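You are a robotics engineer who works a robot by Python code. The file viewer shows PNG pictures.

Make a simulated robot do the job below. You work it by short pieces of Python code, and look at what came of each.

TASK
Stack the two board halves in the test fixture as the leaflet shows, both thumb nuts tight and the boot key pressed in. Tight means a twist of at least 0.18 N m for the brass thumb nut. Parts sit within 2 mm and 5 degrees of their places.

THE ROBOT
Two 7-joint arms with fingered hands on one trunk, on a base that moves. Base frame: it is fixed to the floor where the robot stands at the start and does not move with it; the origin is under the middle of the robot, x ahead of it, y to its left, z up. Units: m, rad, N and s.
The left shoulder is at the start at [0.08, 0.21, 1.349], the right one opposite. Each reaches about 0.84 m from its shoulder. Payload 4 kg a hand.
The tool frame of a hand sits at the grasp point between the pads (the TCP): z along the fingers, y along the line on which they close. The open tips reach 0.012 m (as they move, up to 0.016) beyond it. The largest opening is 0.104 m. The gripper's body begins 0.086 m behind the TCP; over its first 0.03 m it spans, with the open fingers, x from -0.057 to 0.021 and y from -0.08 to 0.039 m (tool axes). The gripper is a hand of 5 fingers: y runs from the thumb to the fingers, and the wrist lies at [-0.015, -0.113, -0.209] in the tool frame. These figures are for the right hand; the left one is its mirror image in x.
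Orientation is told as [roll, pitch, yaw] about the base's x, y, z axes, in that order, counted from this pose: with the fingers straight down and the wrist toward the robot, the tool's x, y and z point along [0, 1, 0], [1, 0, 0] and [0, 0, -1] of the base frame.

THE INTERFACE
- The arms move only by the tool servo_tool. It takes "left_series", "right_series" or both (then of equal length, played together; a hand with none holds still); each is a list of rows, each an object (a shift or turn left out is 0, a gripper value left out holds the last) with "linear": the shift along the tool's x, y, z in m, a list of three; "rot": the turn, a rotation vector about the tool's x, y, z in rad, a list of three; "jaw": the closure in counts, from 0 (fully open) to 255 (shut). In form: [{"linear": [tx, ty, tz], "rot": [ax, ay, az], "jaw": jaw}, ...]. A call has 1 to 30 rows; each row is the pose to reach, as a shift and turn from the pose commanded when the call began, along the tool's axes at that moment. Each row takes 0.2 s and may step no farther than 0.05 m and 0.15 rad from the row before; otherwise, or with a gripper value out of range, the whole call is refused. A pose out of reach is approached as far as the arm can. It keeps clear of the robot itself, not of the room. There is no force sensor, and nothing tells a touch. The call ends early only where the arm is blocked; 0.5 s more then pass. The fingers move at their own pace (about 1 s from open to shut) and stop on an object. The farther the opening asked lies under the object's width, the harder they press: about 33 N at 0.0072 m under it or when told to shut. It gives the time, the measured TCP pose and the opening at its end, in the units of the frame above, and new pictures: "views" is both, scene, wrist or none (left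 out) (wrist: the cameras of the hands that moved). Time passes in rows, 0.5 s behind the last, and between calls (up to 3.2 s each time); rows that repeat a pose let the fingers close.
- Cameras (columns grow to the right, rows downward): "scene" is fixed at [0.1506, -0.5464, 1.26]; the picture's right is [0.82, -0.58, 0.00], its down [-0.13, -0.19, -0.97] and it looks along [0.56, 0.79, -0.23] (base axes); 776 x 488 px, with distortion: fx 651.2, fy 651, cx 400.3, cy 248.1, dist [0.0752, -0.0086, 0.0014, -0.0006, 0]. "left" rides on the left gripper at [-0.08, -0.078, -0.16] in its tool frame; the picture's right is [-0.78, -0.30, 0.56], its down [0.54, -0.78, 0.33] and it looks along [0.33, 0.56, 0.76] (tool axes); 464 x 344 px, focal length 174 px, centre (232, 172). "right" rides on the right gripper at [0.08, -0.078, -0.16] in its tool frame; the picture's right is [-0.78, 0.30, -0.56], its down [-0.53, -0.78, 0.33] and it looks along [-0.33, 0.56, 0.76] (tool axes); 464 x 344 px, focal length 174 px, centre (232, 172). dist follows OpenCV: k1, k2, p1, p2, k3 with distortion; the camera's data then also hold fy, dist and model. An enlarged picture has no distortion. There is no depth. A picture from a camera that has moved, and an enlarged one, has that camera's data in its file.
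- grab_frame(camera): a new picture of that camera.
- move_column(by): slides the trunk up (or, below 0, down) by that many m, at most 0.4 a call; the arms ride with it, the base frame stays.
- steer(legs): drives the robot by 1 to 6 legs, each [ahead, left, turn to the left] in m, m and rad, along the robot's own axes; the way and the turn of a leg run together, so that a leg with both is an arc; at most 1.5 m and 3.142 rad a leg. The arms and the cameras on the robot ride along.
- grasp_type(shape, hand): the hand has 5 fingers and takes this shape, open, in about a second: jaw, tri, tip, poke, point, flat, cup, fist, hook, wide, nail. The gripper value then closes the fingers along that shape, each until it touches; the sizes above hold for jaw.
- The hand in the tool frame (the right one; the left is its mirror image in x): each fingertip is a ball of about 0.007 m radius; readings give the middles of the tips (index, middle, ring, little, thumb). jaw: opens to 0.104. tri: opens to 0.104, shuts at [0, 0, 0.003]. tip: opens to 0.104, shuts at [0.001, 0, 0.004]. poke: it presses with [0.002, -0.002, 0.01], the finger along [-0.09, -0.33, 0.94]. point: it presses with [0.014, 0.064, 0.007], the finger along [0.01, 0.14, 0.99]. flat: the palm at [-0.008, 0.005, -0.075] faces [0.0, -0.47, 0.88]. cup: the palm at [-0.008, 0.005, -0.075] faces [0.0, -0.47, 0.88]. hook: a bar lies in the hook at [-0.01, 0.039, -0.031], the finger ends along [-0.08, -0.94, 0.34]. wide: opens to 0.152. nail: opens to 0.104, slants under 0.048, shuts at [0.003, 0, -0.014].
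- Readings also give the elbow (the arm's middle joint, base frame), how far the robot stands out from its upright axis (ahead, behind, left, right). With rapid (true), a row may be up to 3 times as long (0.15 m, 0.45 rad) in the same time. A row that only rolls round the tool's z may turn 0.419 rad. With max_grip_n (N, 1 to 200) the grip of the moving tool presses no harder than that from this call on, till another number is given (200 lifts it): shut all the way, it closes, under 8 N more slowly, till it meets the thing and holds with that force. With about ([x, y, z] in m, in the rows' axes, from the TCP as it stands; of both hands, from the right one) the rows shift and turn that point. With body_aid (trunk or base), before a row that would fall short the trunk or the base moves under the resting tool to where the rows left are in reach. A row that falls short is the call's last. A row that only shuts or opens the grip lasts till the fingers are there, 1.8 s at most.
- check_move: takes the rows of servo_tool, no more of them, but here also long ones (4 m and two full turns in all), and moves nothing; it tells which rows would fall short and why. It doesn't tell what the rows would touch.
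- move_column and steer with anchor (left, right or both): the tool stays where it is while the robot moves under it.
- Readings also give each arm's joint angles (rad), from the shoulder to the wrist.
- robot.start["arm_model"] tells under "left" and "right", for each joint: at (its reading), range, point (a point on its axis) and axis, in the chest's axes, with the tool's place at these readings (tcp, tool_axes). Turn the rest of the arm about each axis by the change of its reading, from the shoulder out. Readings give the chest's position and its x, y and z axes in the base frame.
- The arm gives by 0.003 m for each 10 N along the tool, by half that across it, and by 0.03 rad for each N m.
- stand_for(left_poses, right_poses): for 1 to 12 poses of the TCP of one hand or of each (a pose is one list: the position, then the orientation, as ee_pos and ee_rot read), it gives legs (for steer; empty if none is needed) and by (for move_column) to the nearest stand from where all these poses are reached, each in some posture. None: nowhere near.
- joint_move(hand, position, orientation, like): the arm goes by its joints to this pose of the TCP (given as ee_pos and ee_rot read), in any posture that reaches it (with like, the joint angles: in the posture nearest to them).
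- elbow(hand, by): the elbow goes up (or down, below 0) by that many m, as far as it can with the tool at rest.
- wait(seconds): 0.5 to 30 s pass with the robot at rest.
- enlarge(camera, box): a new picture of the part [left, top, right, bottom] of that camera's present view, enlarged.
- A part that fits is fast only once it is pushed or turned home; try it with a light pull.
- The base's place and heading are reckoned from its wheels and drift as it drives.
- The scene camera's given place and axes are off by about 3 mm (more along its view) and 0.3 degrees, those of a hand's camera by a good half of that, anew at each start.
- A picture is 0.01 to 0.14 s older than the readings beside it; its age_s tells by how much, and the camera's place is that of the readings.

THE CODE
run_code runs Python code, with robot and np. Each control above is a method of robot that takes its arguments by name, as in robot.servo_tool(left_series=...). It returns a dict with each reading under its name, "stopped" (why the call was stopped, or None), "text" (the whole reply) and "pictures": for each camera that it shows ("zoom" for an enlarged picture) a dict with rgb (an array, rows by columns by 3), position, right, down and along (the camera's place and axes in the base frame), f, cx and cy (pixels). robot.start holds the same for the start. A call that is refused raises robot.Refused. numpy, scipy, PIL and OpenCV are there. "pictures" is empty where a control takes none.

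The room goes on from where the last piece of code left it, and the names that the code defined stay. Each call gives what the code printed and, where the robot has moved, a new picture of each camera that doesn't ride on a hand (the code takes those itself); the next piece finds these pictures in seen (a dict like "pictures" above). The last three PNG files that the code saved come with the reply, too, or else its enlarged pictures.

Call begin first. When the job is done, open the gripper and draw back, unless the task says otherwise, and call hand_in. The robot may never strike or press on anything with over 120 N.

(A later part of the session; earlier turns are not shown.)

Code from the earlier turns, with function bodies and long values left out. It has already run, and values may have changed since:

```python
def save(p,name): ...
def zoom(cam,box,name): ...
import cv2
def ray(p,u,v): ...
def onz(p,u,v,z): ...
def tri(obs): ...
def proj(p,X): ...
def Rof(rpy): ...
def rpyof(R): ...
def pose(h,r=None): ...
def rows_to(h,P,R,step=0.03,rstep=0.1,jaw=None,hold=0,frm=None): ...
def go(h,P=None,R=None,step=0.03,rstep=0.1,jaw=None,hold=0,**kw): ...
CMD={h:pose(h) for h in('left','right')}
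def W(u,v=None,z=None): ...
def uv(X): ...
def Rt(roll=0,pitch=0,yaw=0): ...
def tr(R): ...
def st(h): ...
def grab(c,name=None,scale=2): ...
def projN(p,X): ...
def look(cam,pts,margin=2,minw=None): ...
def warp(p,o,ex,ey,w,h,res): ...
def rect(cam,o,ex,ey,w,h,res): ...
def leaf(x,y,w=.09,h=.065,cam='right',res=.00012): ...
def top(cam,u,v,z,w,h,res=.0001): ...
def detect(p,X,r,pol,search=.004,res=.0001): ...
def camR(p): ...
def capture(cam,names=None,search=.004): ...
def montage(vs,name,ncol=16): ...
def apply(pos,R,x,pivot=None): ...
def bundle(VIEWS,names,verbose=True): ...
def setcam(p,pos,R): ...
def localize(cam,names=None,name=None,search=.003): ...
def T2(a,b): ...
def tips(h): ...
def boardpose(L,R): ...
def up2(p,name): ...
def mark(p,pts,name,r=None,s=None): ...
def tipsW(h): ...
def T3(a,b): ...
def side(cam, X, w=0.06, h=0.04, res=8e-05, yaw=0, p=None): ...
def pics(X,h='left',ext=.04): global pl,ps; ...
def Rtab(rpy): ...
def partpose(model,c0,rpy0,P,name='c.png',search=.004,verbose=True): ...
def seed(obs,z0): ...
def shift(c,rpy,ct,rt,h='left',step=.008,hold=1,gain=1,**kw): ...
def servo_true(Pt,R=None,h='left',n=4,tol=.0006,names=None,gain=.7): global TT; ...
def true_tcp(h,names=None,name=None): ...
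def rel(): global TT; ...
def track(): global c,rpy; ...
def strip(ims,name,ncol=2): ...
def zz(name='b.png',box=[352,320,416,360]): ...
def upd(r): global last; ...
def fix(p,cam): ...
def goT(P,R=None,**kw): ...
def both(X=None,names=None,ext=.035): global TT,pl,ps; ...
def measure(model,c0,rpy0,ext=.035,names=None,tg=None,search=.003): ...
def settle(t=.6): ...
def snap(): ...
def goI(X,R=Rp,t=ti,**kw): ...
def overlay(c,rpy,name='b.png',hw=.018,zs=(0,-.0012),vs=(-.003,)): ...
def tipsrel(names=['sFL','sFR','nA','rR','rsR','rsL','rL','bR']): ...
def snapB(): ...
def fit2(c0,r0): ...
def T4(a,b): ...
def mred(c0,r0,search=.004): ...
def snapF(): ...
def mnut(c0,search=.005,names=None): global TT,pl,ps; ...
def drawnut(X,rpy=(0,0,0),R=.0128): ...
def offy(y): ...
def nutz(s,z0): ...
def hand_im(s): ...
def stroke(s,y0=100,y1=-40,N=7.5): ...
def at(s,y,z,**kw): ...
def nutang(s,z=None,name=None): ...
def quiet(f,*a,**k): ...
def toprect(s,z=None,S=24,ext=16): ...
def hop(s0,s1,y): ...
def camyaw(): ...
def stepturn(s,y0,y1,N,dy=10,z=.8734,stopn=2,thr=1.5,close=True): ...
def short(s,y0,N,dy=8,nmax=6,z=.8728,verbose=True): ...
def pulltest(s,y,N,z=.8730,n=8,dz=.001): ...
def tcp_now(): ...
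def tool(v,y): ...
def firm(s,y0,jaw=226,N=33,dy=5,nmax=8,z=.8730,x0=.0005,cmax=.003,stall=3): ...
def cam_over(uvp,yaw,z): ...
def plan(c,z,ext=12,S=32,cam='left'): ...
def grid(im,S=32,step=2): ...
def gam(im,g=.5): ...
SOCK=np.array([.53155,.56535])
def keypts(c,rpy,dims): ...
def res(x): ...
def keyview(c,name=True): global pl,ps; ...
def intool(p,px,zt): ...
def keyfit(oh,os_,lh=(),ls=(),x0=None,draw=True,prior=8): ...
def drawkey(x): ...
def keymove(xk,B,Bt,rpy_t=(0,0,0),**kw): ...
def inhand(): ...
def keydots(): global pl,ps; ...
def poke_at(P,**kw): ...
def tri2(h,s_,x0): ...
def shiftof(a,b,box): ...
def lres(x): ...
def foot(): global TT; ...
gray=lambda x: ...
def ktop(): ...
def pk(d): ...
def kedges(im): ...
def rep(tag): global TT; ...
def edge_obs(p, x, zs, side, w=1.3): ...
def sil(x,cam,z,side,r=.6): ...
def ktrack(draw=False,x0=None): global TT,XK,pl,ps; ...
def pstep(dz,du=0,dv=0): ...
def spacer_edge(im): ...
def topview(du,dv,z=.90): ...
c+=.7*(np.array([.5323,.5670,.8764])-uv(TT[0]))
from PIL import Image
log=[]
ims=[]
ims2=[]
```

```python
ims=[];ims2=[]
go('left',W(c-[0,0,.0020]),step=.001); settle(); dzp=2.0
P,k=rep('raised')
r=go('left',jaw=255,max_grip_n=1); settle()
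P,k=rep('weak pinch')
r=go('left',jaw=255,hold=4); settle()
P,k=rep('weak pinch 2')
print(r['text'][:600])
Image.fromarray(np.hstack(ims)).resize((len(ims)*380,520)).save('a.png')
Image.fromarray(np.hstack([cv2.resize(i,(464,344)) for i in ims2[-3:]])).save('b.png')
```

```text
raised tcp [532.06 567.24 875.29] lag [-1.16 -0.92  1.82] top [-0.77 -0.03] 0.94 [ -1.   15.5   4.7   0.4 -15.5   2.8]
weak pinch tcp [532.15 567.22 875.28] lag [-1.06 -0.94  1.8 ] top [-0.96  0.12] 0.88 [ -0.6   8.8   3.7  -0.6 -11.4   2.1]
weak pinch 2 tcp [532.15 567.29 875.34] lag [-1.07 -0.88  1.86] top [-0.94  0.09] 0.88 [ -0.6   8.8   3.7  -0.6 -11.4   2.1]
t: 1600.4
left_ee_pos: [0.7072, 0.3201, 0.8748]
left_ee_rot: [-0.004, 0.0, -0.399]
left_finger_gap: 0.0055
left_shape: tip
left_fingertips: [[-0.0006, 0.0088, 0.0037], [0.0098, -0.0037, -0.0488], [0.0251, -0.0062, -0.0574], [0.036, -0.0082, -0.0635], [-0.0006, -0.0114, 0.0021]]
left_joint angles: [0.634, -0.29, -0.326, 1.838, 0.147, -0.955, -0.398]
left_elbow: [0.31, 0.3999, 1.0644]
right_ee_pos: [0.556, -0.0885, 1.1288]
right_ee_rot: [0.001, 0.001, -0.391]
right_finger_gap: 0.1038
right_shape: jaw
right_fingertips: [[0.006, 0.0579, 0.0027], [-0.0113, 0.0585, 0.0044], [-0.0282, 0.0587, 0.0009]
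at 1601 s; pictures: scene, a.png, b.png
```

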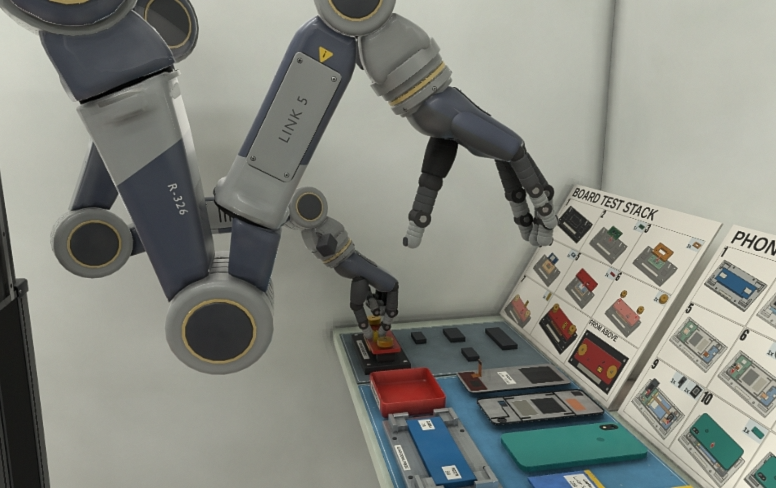

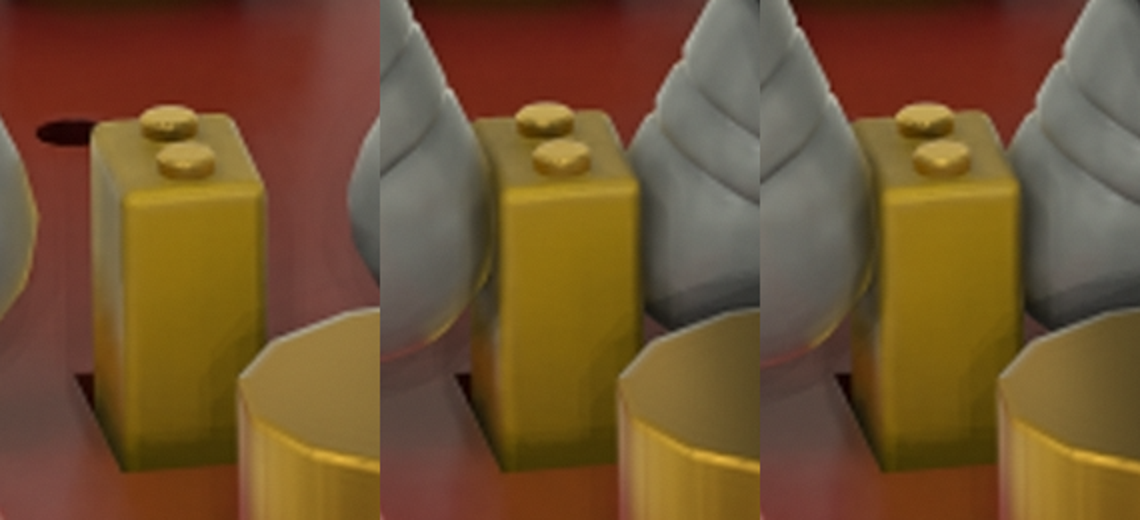

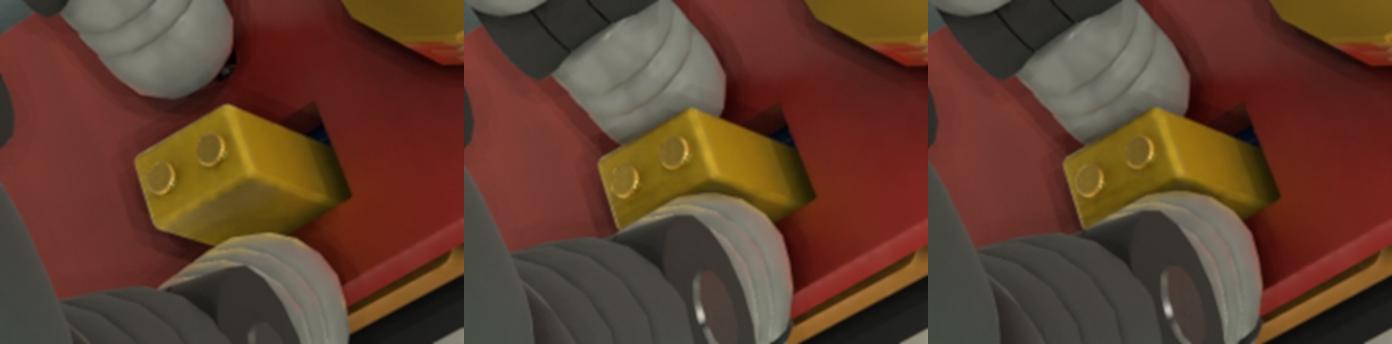

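```python
ims=[];ims2=[]
for dz in (1.3,.6,-.1,-.8):
    go('left',W(c-[0,0,dz*.001]),step=.0007); settle(); dzp=dz
    P,k=rep('dz %.1f'%dz)
    if k[1]>1.2 or (P[2]-uv(CMD['left'][0])[2])<.0009: break
Image.fromarray(np.hstack(ims)).resize((len(ims)*380,520)).save('a.png')
Image.fromarray(np.hstack([cv2.resize(i,(464,344)) for i in ims2[-3:]])).save('b.png')
```

```text
dz 1.3 tcp [532.27 567.47 875.66] lag [-0.95 -0.69  1.48] top [-0.9   0.23] 0.89 [ -0.6   8.8   3.7  -1.4 -12.1   2.1]
dz 0.6 tcp [532.51 567.55 875.82] lag [-0.71 -0.62  0.94] top [-0.86  0.44] 0.9 [ -0.6   8.8   3.7  -0.6 -11.6   2.8]
dz -0.1 tcp [532.58 567.64 876.23] lag [-0.64 -0.53  0.65] top [-0.85  0.44] 0.9 [ -0.6   8.8   3.7  -0.6 -11.6   2.8]
at 1604 s; pictures: scene, a.png, b.png
```

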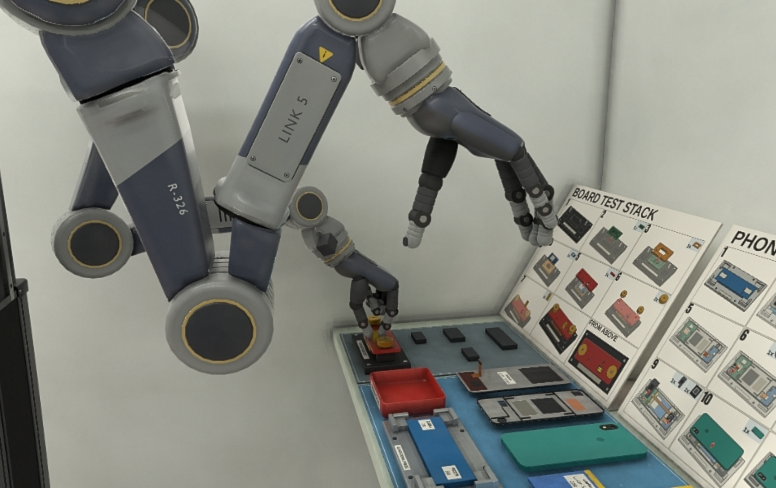

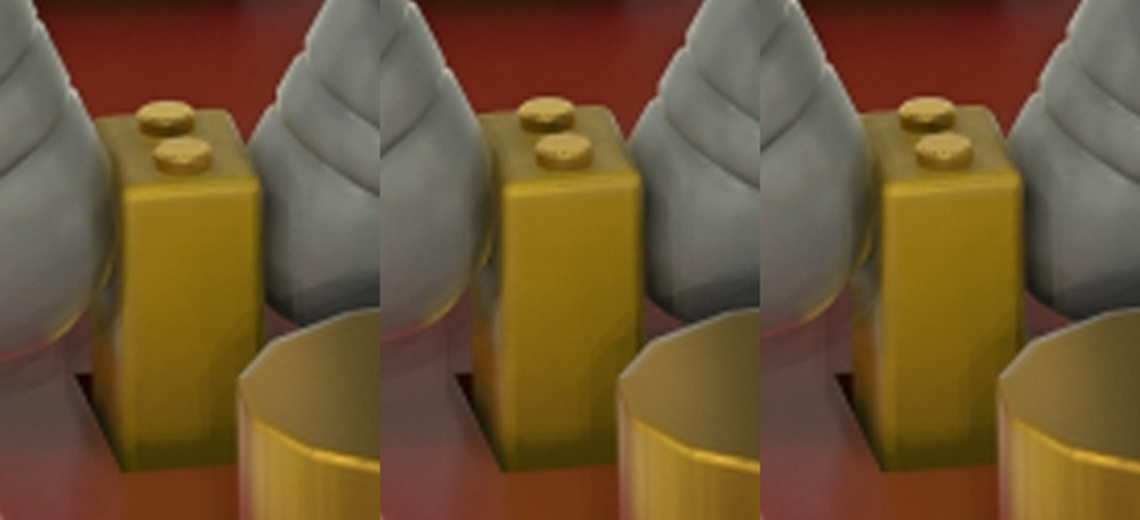

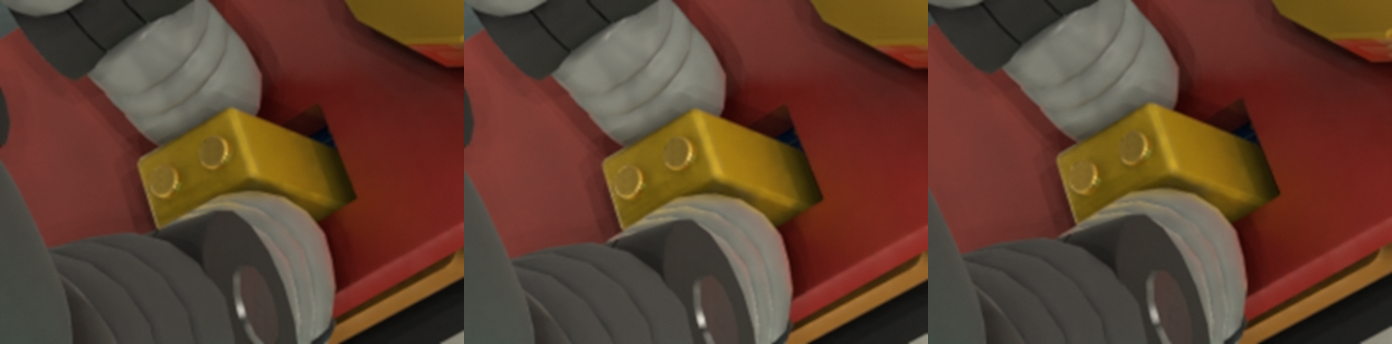

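```python
ims=[];ims2=[]
for dz in (.5,1.1,1.7,2.3):
    go('left',W(c-[0,0,dz*.001]),step=.0007); settle(); dzp=dz
    P,k=rep('dz %.1f'%dz)
    if k[1]<.15: break
Image.fromarray(np.hstack(ims)).resize((len(ims)*380,520)).save('a.png')
Image.fromarray(np.hstack([cv2.resize(i,(464,344)) for i in ims2[-3:]])).save('b.png')
```

```text
dz 0.5 tcp [532.67 567.89 876.58] lag [-0.55 -0.27  1.6 ] top [-0.87  0.36] 0.88 [ -0.6   8.8   3.7  -1.2 -12.3   3.1]
dz 1.1 tcp [531.46 567.35 876.  ] lag [-1.76 -0.82  1.62] top [-2.3  -0.19] 0.82 [ -0.6   8.8   3.7  -1.2 -12.3   3.1]
at 1606 s; pictures: scene, a.png, b.png
```

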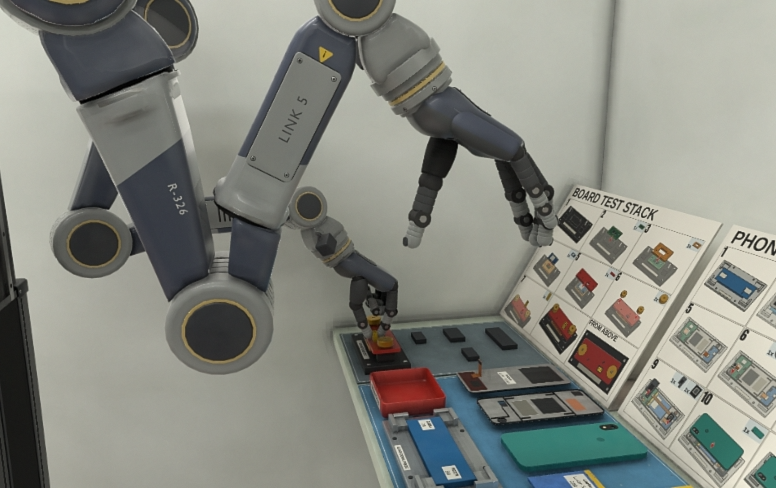

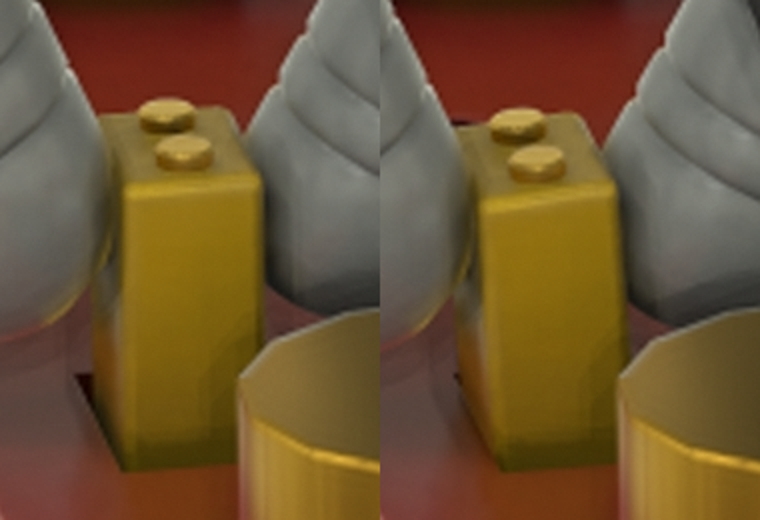

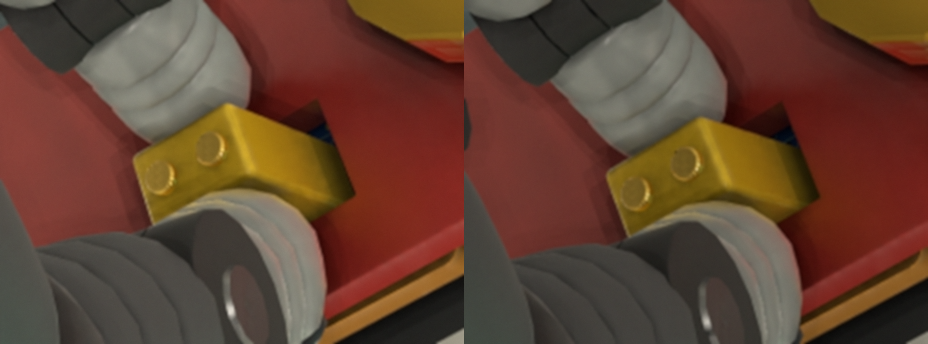

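```python
ims=[];ims2=[]
go('left',jaw=212,hold=2); settle()
P,k=rep('open')
print(kedges(look('scene',[W(np.r_[SOCK,.867])],minw=50)['rgb']))
# go down in free air, then come up so that the arm's slack is already taken up
go('left',W(c-[0,0,.0040]),step=.001); settle()
P,k=rep('down')
go('left',W(c-[0,0,.0020]),step=.0007); settle(); dzp=2.0
P,k=rep('raised')
Image.fromarray(np.hstack(ims)).resize((len(ims)*380,520)).save('a.png')
Image.fromarray(np.hstack([cv2.resize(i,(464,344)) for i in ims2[-3:]])).save('b.png')
```

```text
open tcp [531.43 567.35 876.01] lag [-1.79 -0.81  1.63] top [-0.79 -0.36] 0.92 [ -0.3  14.4   4.   -0.6 -17.3   2.5]
[334.72 423.93 335.06 203.03]
down tcp [531.25 567.81 873.05] lag [-1.96 -0.36  1.57] top [-0.79 -0.36] 0.92 [ -0.3  14.4   4.   -0.6 -17.3   2.5]
raised tcp [532.06 567.05 875.37] lag [-1.16 -1.12  1.89] top [-0.79 -0.36] 0.92 [ -0.3  14.4   4.   -0.6 -17.3   2.5]
at 1611 s; pictures: scene, a.png, b.png
```

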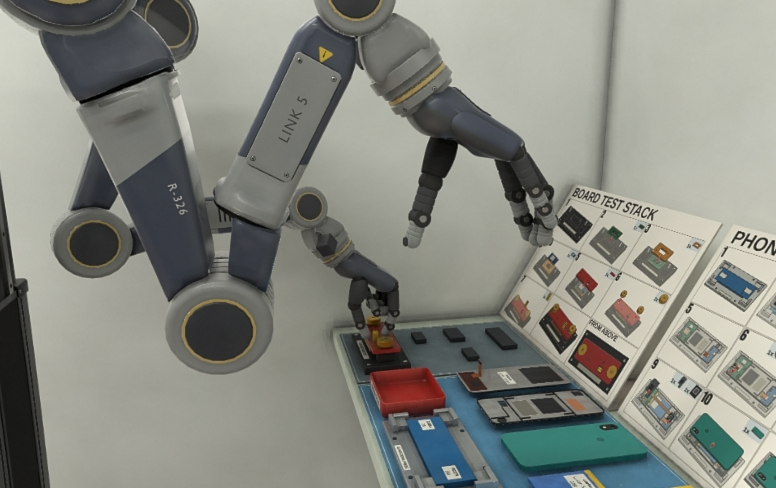

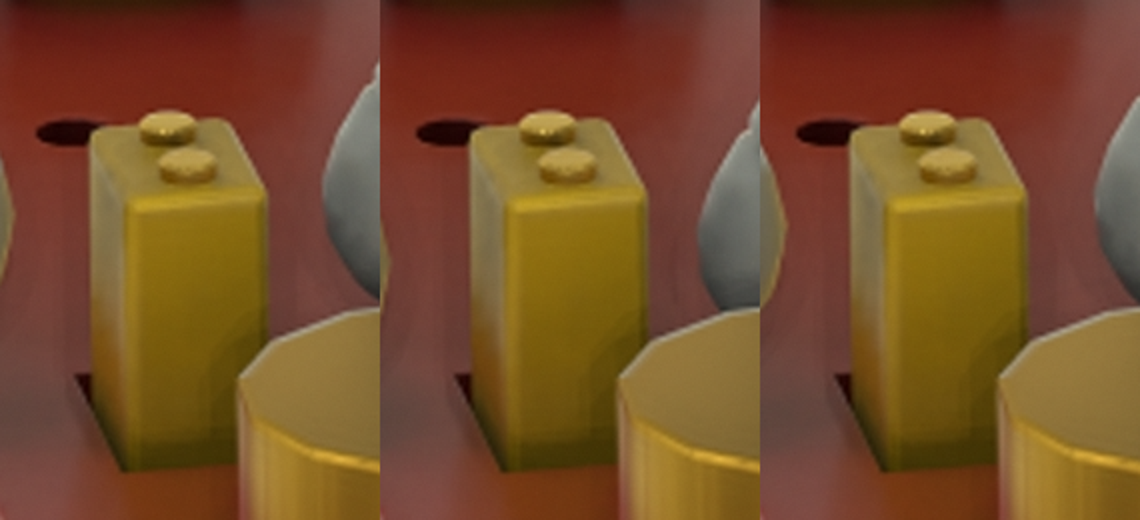

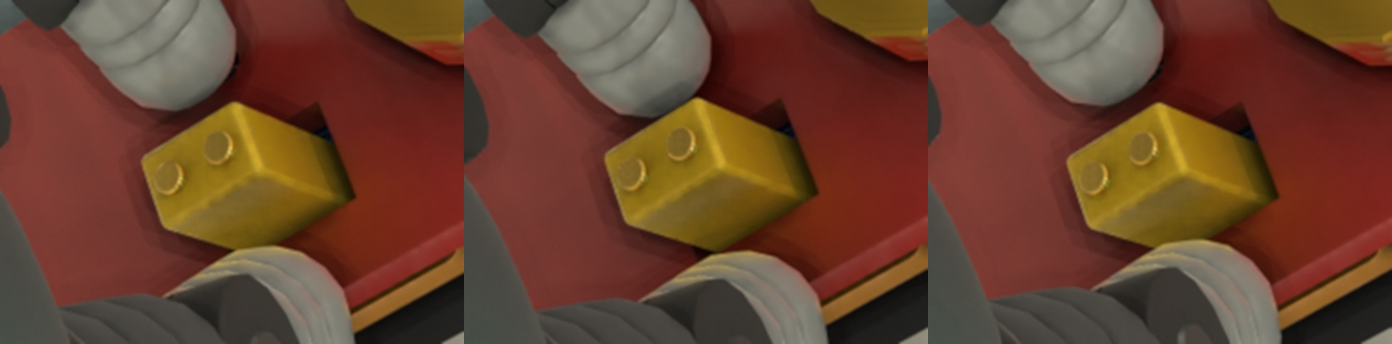

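```python
ims=[];ims2=[]
r=go('left',jaw=255,max_grip_n=1); settle()
P,k=rep('weak pinch')
for dz in (1.3,.6,-.1,-.6):
    go('left',W(c-[0,0,dz*.001]),step=.0007); settle(); dzp=dz
    P,k=rep('dz %.1f'%dz)
    if k[1]>1.0 or (P[2]-uv(CMD['left'][0])[2])<.0008: break
Image.fromarray(np.hstack(ims)).resize((len(ims)*300,410)).save('a.png')
Image.fromarray(np.hstack([cv2.resize(i,(464,344)) for i in ims2[-3:]])).save('b.png')
```

```text
weak pinch tcp [532.25 567.12 875.14] lag [-0.97 -1.05  1.66] top [-0.85  0.19] 0.88 [ -0.2   9.2   4.1  -0.4 -12.2   3.1]
dz 1.3 tcp [532.46 567.35 876.32] lag [-0.76 -0.82  2.14] top [-0.8   0.29] 0.86 [ -0.2   9.2   4.1  -0.4 -12.2   3.1]
dz 0.6 tcp [532.45 567.35 876.28] lag [-0.77 -0.81  1.4 ] top [-0.8   0.29] 0.87 [ -0.2   9.2   4.1  -0.4 -12.2   3.1]
dz -0.1 tcp [532.36 566.74 877.4 ] lag [-0.86 -1.42  1.83] top [-0.8  0.2] 0.87 [ -0.2   9.2   4.1  -0.4 -12.2   3.1]
dz -0.6 tcp [532.48 566.93 877.57] lag [-0.74 -1.23  1.5 ] top [-0.77  0.25] 0.87 [ -0.2   9.2   4.1  -0.4 -12.2   3.1]
at 1617 s; pictures: scene, a.png, b.png
```

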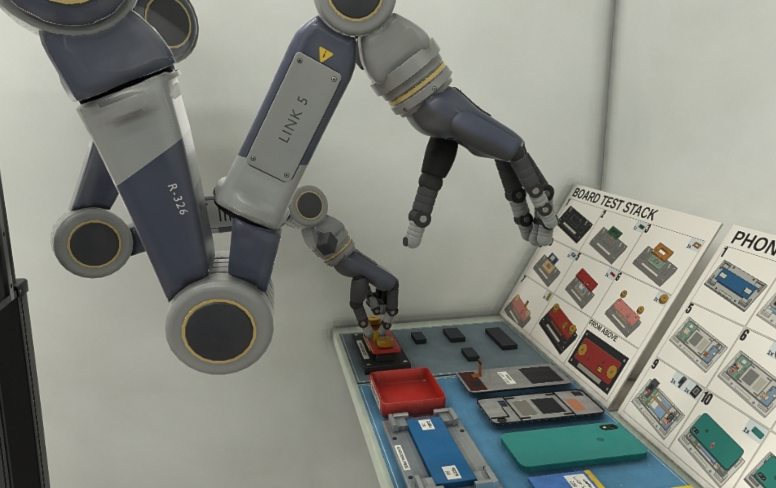

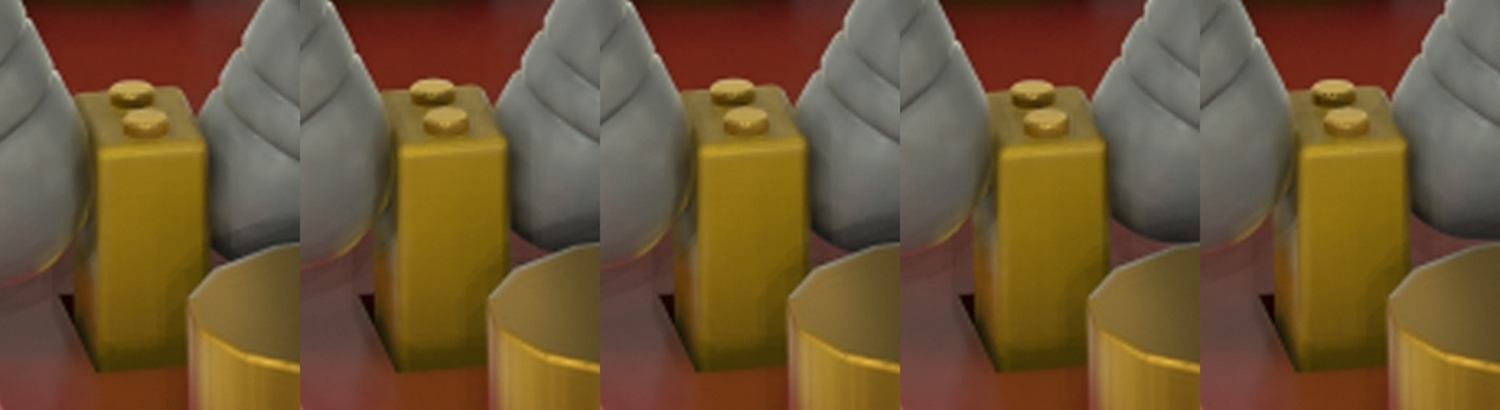

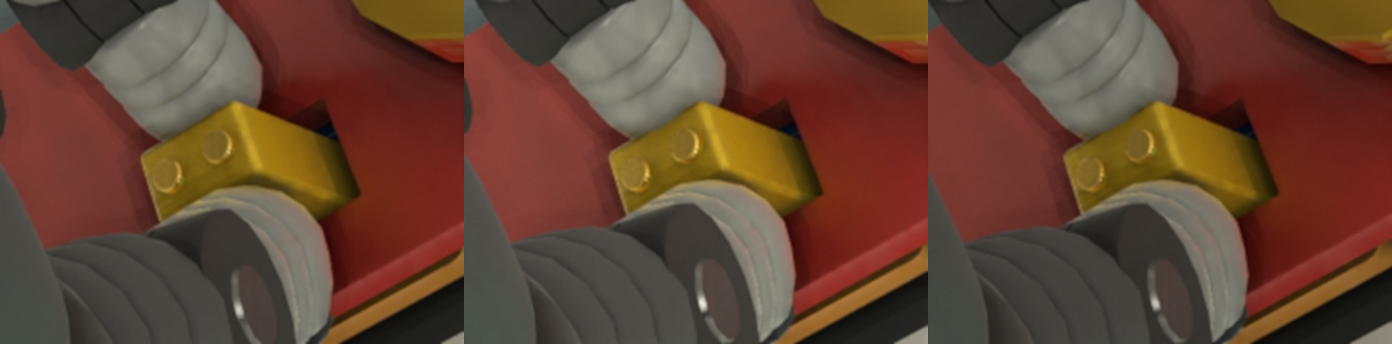

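```python
ims=[];ims2=[]
go('left',jaw=205,hold=2); settle()
P,k=rep('open')
go('left',W(np.r_[c[:2],.915]),step=.006); settle()
k,s_,im=ktop(); ims.append(im[100:360,290:480]); print(k,s_,kedges(im))
Image.fromarray(np.hstack(ims)).resize((len(ims)*380,520)).save('a.png')
Image.fromarray(np.hstack([cv2.resize(i,(464,344)) for i in ims2[-3:]])).save('b.png')
```

```text
open tcp [532.33 566.94 878.05] lag [-0.89 -1.22  1.97] top [-0.7  -0.14] 0.93 [  0.1  17.2   3.6  -0.1 -17.7   3. ]
[-0.71 -0.14] 0.94 [336.51 423.76 336.85 200.08]
at 1622 s; pictures: scene, a.png, b.png
```

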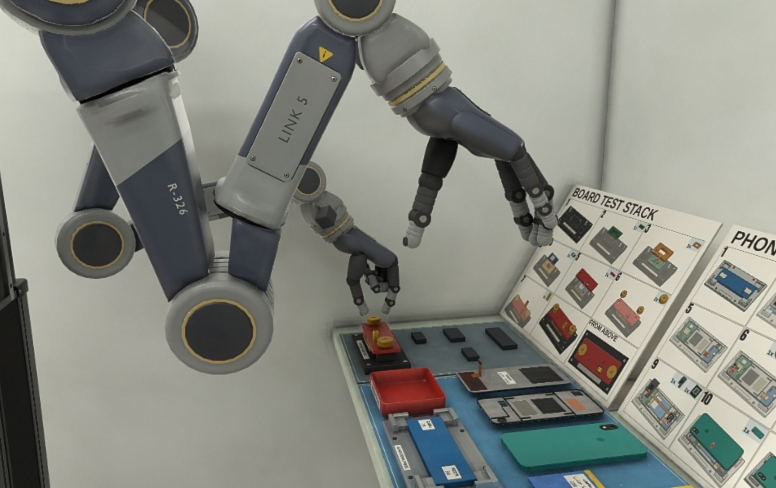

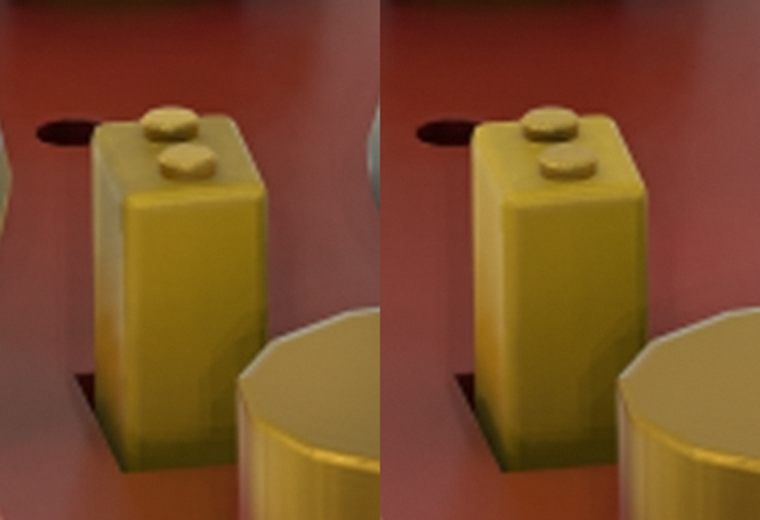

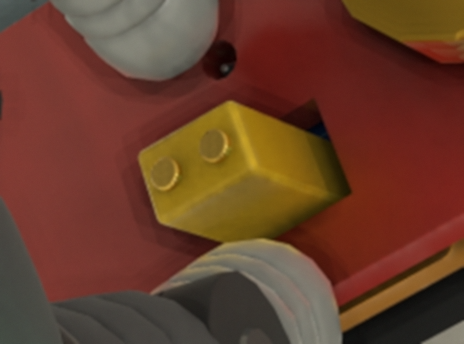

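```python
go('left',W([.55,.59,.915]),step=.015); settle()
A1=topview(-.004,-.02)
A2=topview(.012,-.004)
Image.fromarray(np.hstack([np.array(A1),np.array(A2)])).save('a.png')
p=robot.grab_frame(camera='left')['pictures']['left']; Image.fromarray(p['rgb']).resize((928,688)).save('b.png')
```

```text
at 1627 s; pictures: scene, a.png, b.png
```

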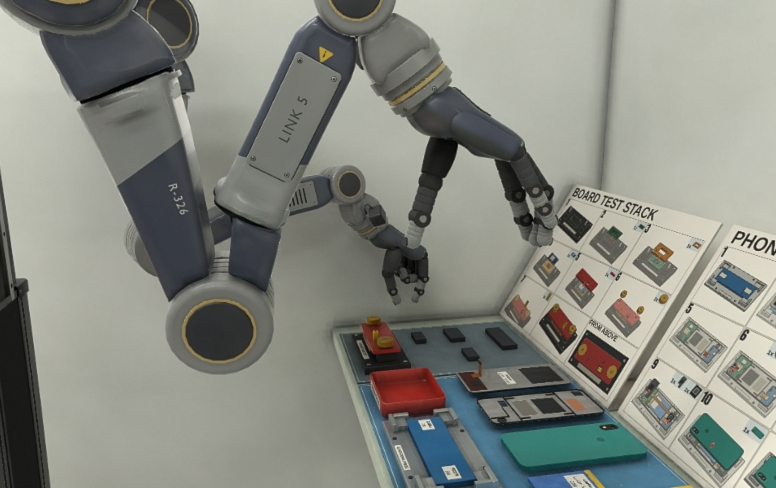

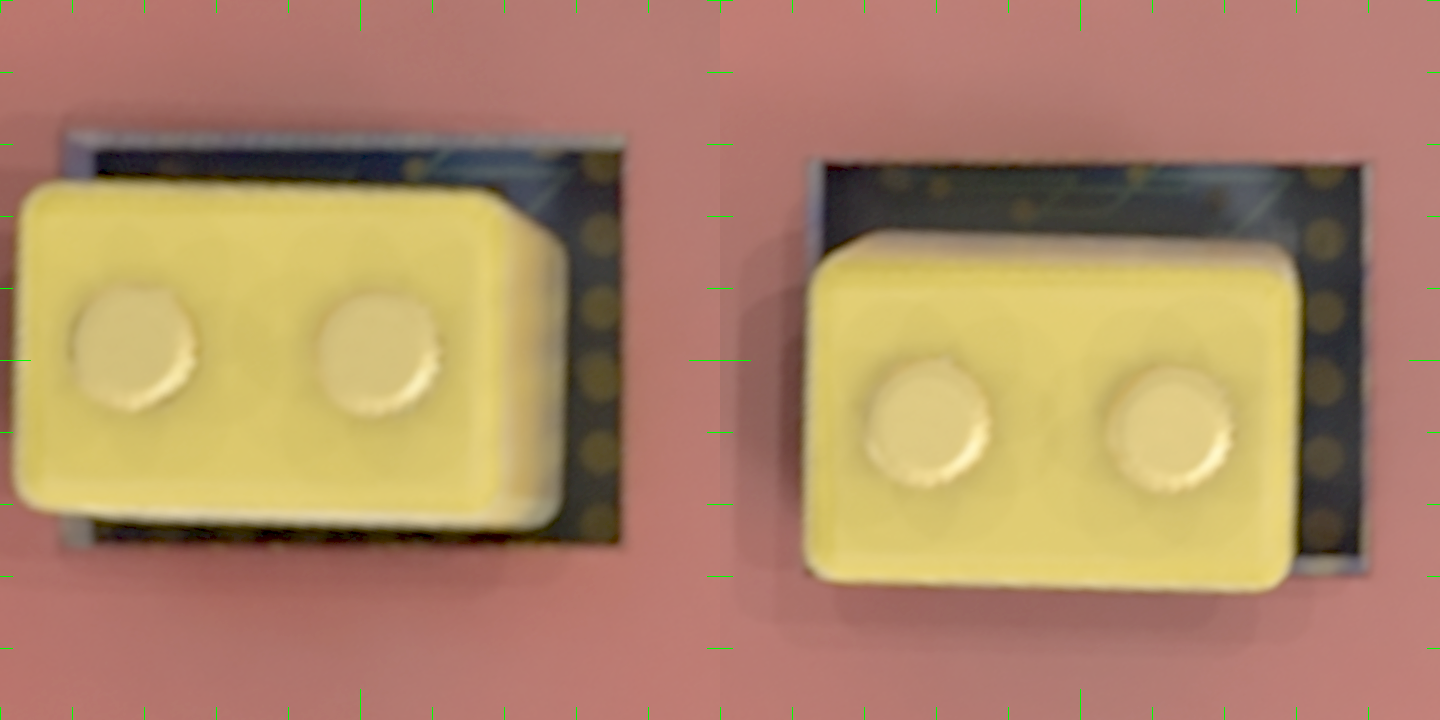

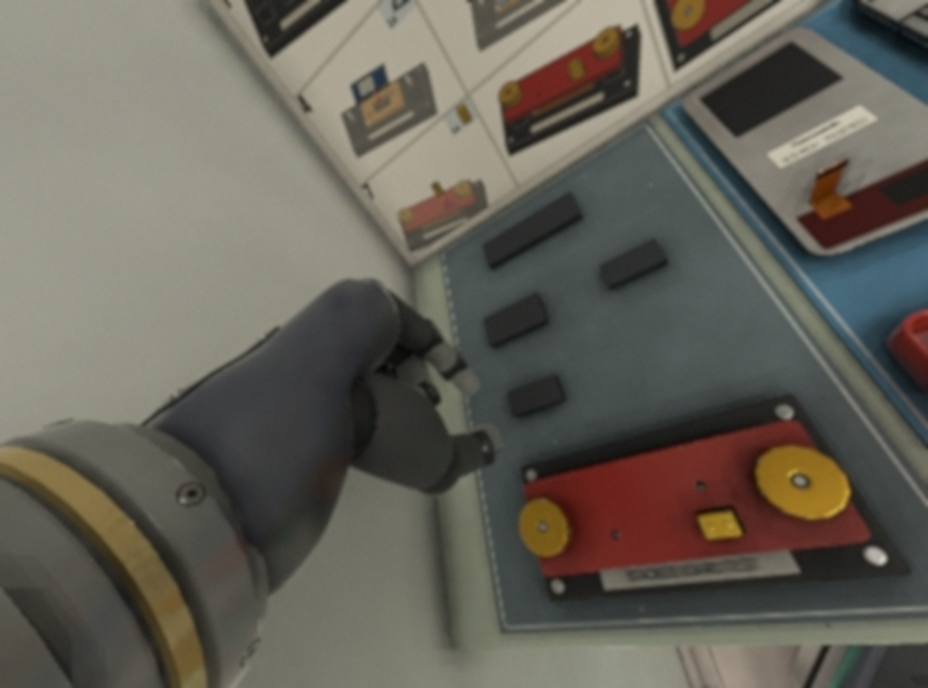

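```python
cur=uv(CMD['left'][0]); print(cur)
go('left',W([cur[0],cur[1]-.01,.97]),step=.02); settle()
go('left',W([.50,.50,1.05]),Rt(0,0,0),step=.025,rstep=.08,jaw=0,max_grip_n=200); 
r=robot.wait(seconds=2); print(r['text'])
p=look('scene',[W([.541,.587,.855])],minw=110); Image.fromarray(p['rgb']).save('a.png')
p=robot.enlarge(camera='scene',box=[500,260,650,400])['pictures']['zoom']; Image.fromarray(p['rgb']).save('b.png')
p=robot.grab_frame(camera='left')['pictures']['left']; Image.fromarray(p['rgb']).resize((928,688)).save('c.png')
```

```text
[0.606  0.6544 0.9   ]
t: 1632.8
left_ee_pos: [0.6494, 0.2683, 1.0527]
left_ee_rot: [0.001, 0.002, -0.389]
left_finger_gap: 0.0911
left_shape: tip
left_fingertips: [[0.0001, 0.0583, 0.0023], [0.01, -0.0032, -0.0473], [0.0254, -0.0069, -0.0561], [0.0362, -0.0073, -0.0619], [-0.0003, -0.0601, 0.0015]]
left_joint angles: [0.374, -0.129, -0.531, 2.377, -0.148, -1.618, 0.079]
left_elbow: [0.3528, 0.4293, 1.0538]
right_ee_pos: [0.5567, -0.089, 1.1285]
right_ee_rot: [0.001, 0.001, -0.391]
right_finger_gap: 0.1038
right_shape: jaw
right_fingertips: [[0.006, 0.0579, 0.0027], [-0.0113, 0.0585, 0.0044], [-0.0282, 0.0587, 0.0009], [-0.0432, 0.0561, -0.0189], [-0.0003, -0.059, 0.0023]]
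right_joint angles: [-0.23, 0.398, 0.297, 2.278, -0.066, -2.012, -0.134]
right_elbow: [0.3482, 0.019, 1.0657]
trunk travel left (down, up): [-0.724, 0.116]
robot x, y, heading: [0.2509, 0.2564, -0.399]
stands out: [0.486, 0.27, 0.294, 0.288]
chest position: [0.2589, 0.2548, 1.349]
chest axes: [[0.9228, -0.3854, -0.0015], [0.3854, 0.9228, 0.0], [0.0014, -0.0006, 1.0]]
at 1634 s; pictures: scene, a.png, b.png, c.png
```

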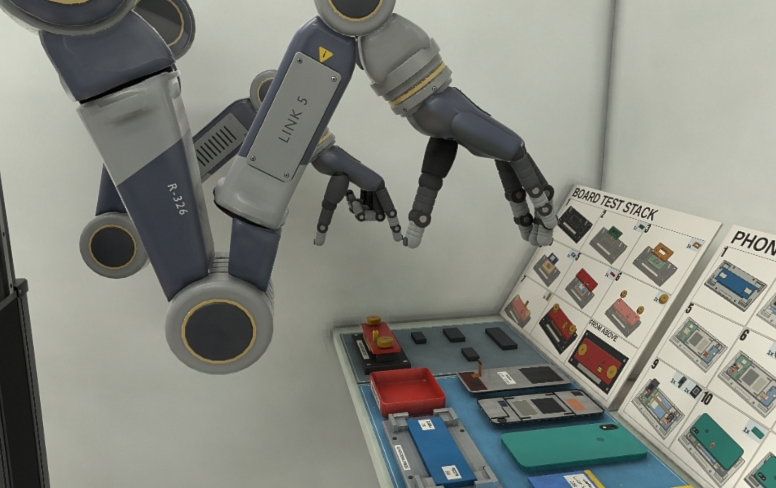

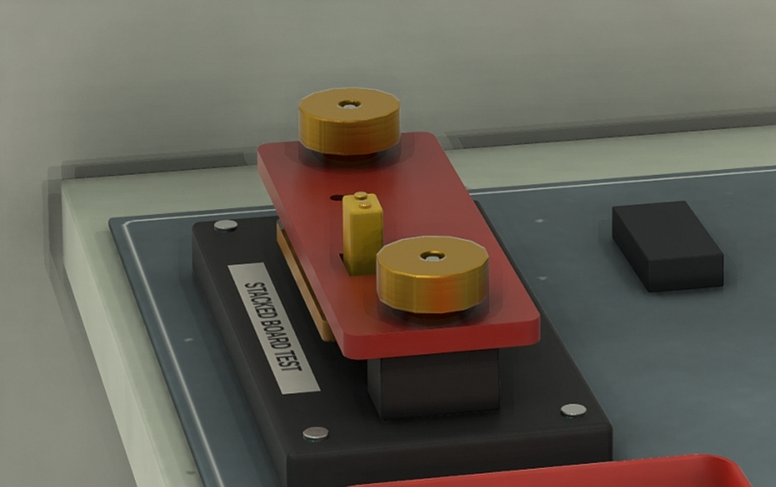

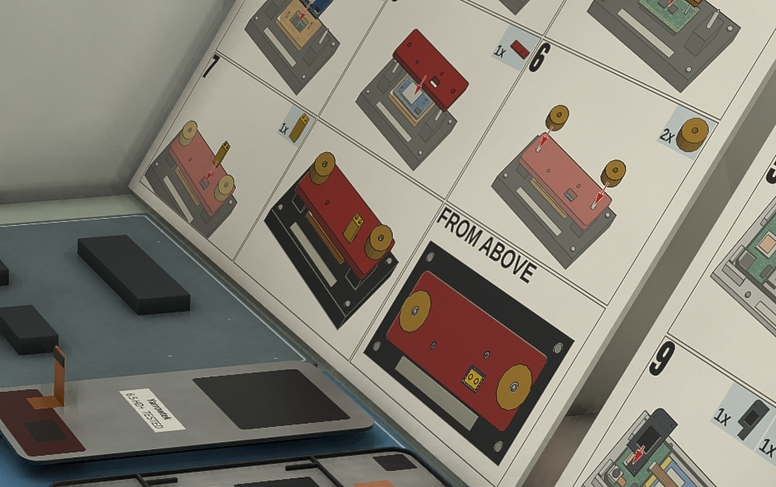

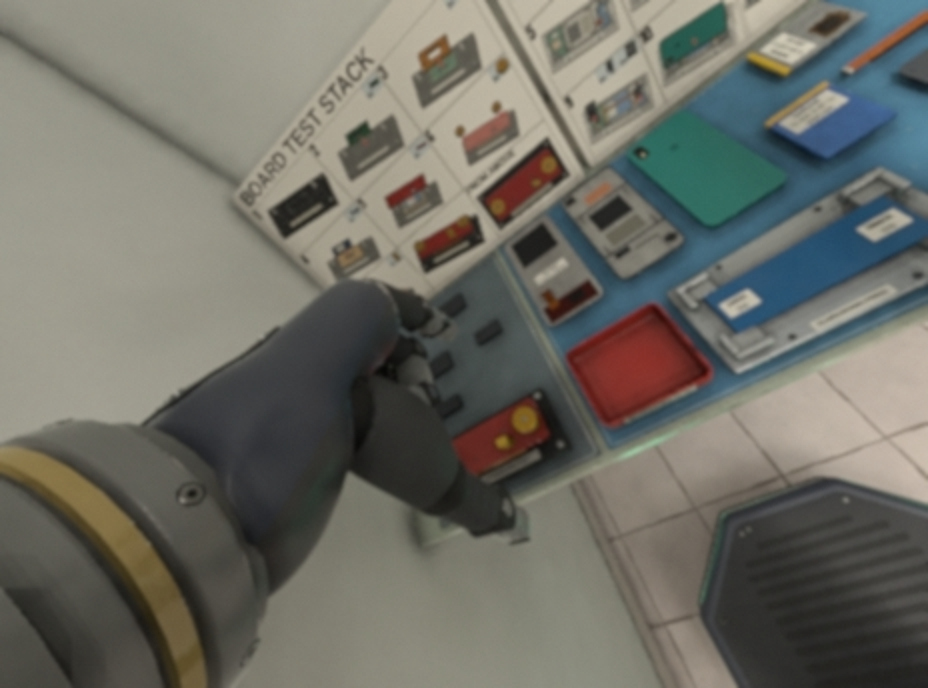

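```python
s0=robot.start['pictures']['scene']['rgb']; s1=robot.grab_frame(camera='scene')['pictures']['scene']['rgb']
a=s0[180:,320:]; b=s1[180:,320:]
d=np.clip(np.abs(cv2.GaussianBlur(a,(0,0),1).astype(int)-cv2.GaussianBlur(b,(0,0),1).astype(int))*4,0,255).astype(np.uint8)
Image.fromarray(np.hstack([a,b,d])).save('a.png')
print(ktop()[:2])
```

```text
(array([-0.7 , -0.14]), 0.92)
at 1636 s; pictures: a.png
```

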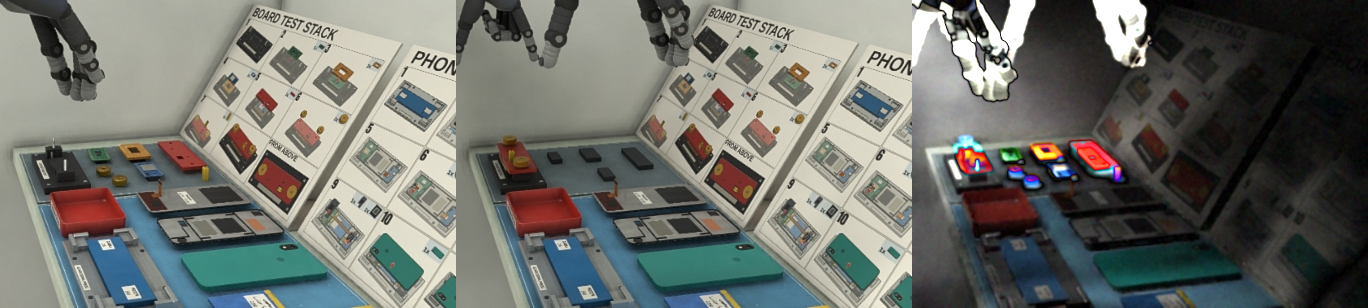

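Request:
hand_in()

```text
Handed in.
```

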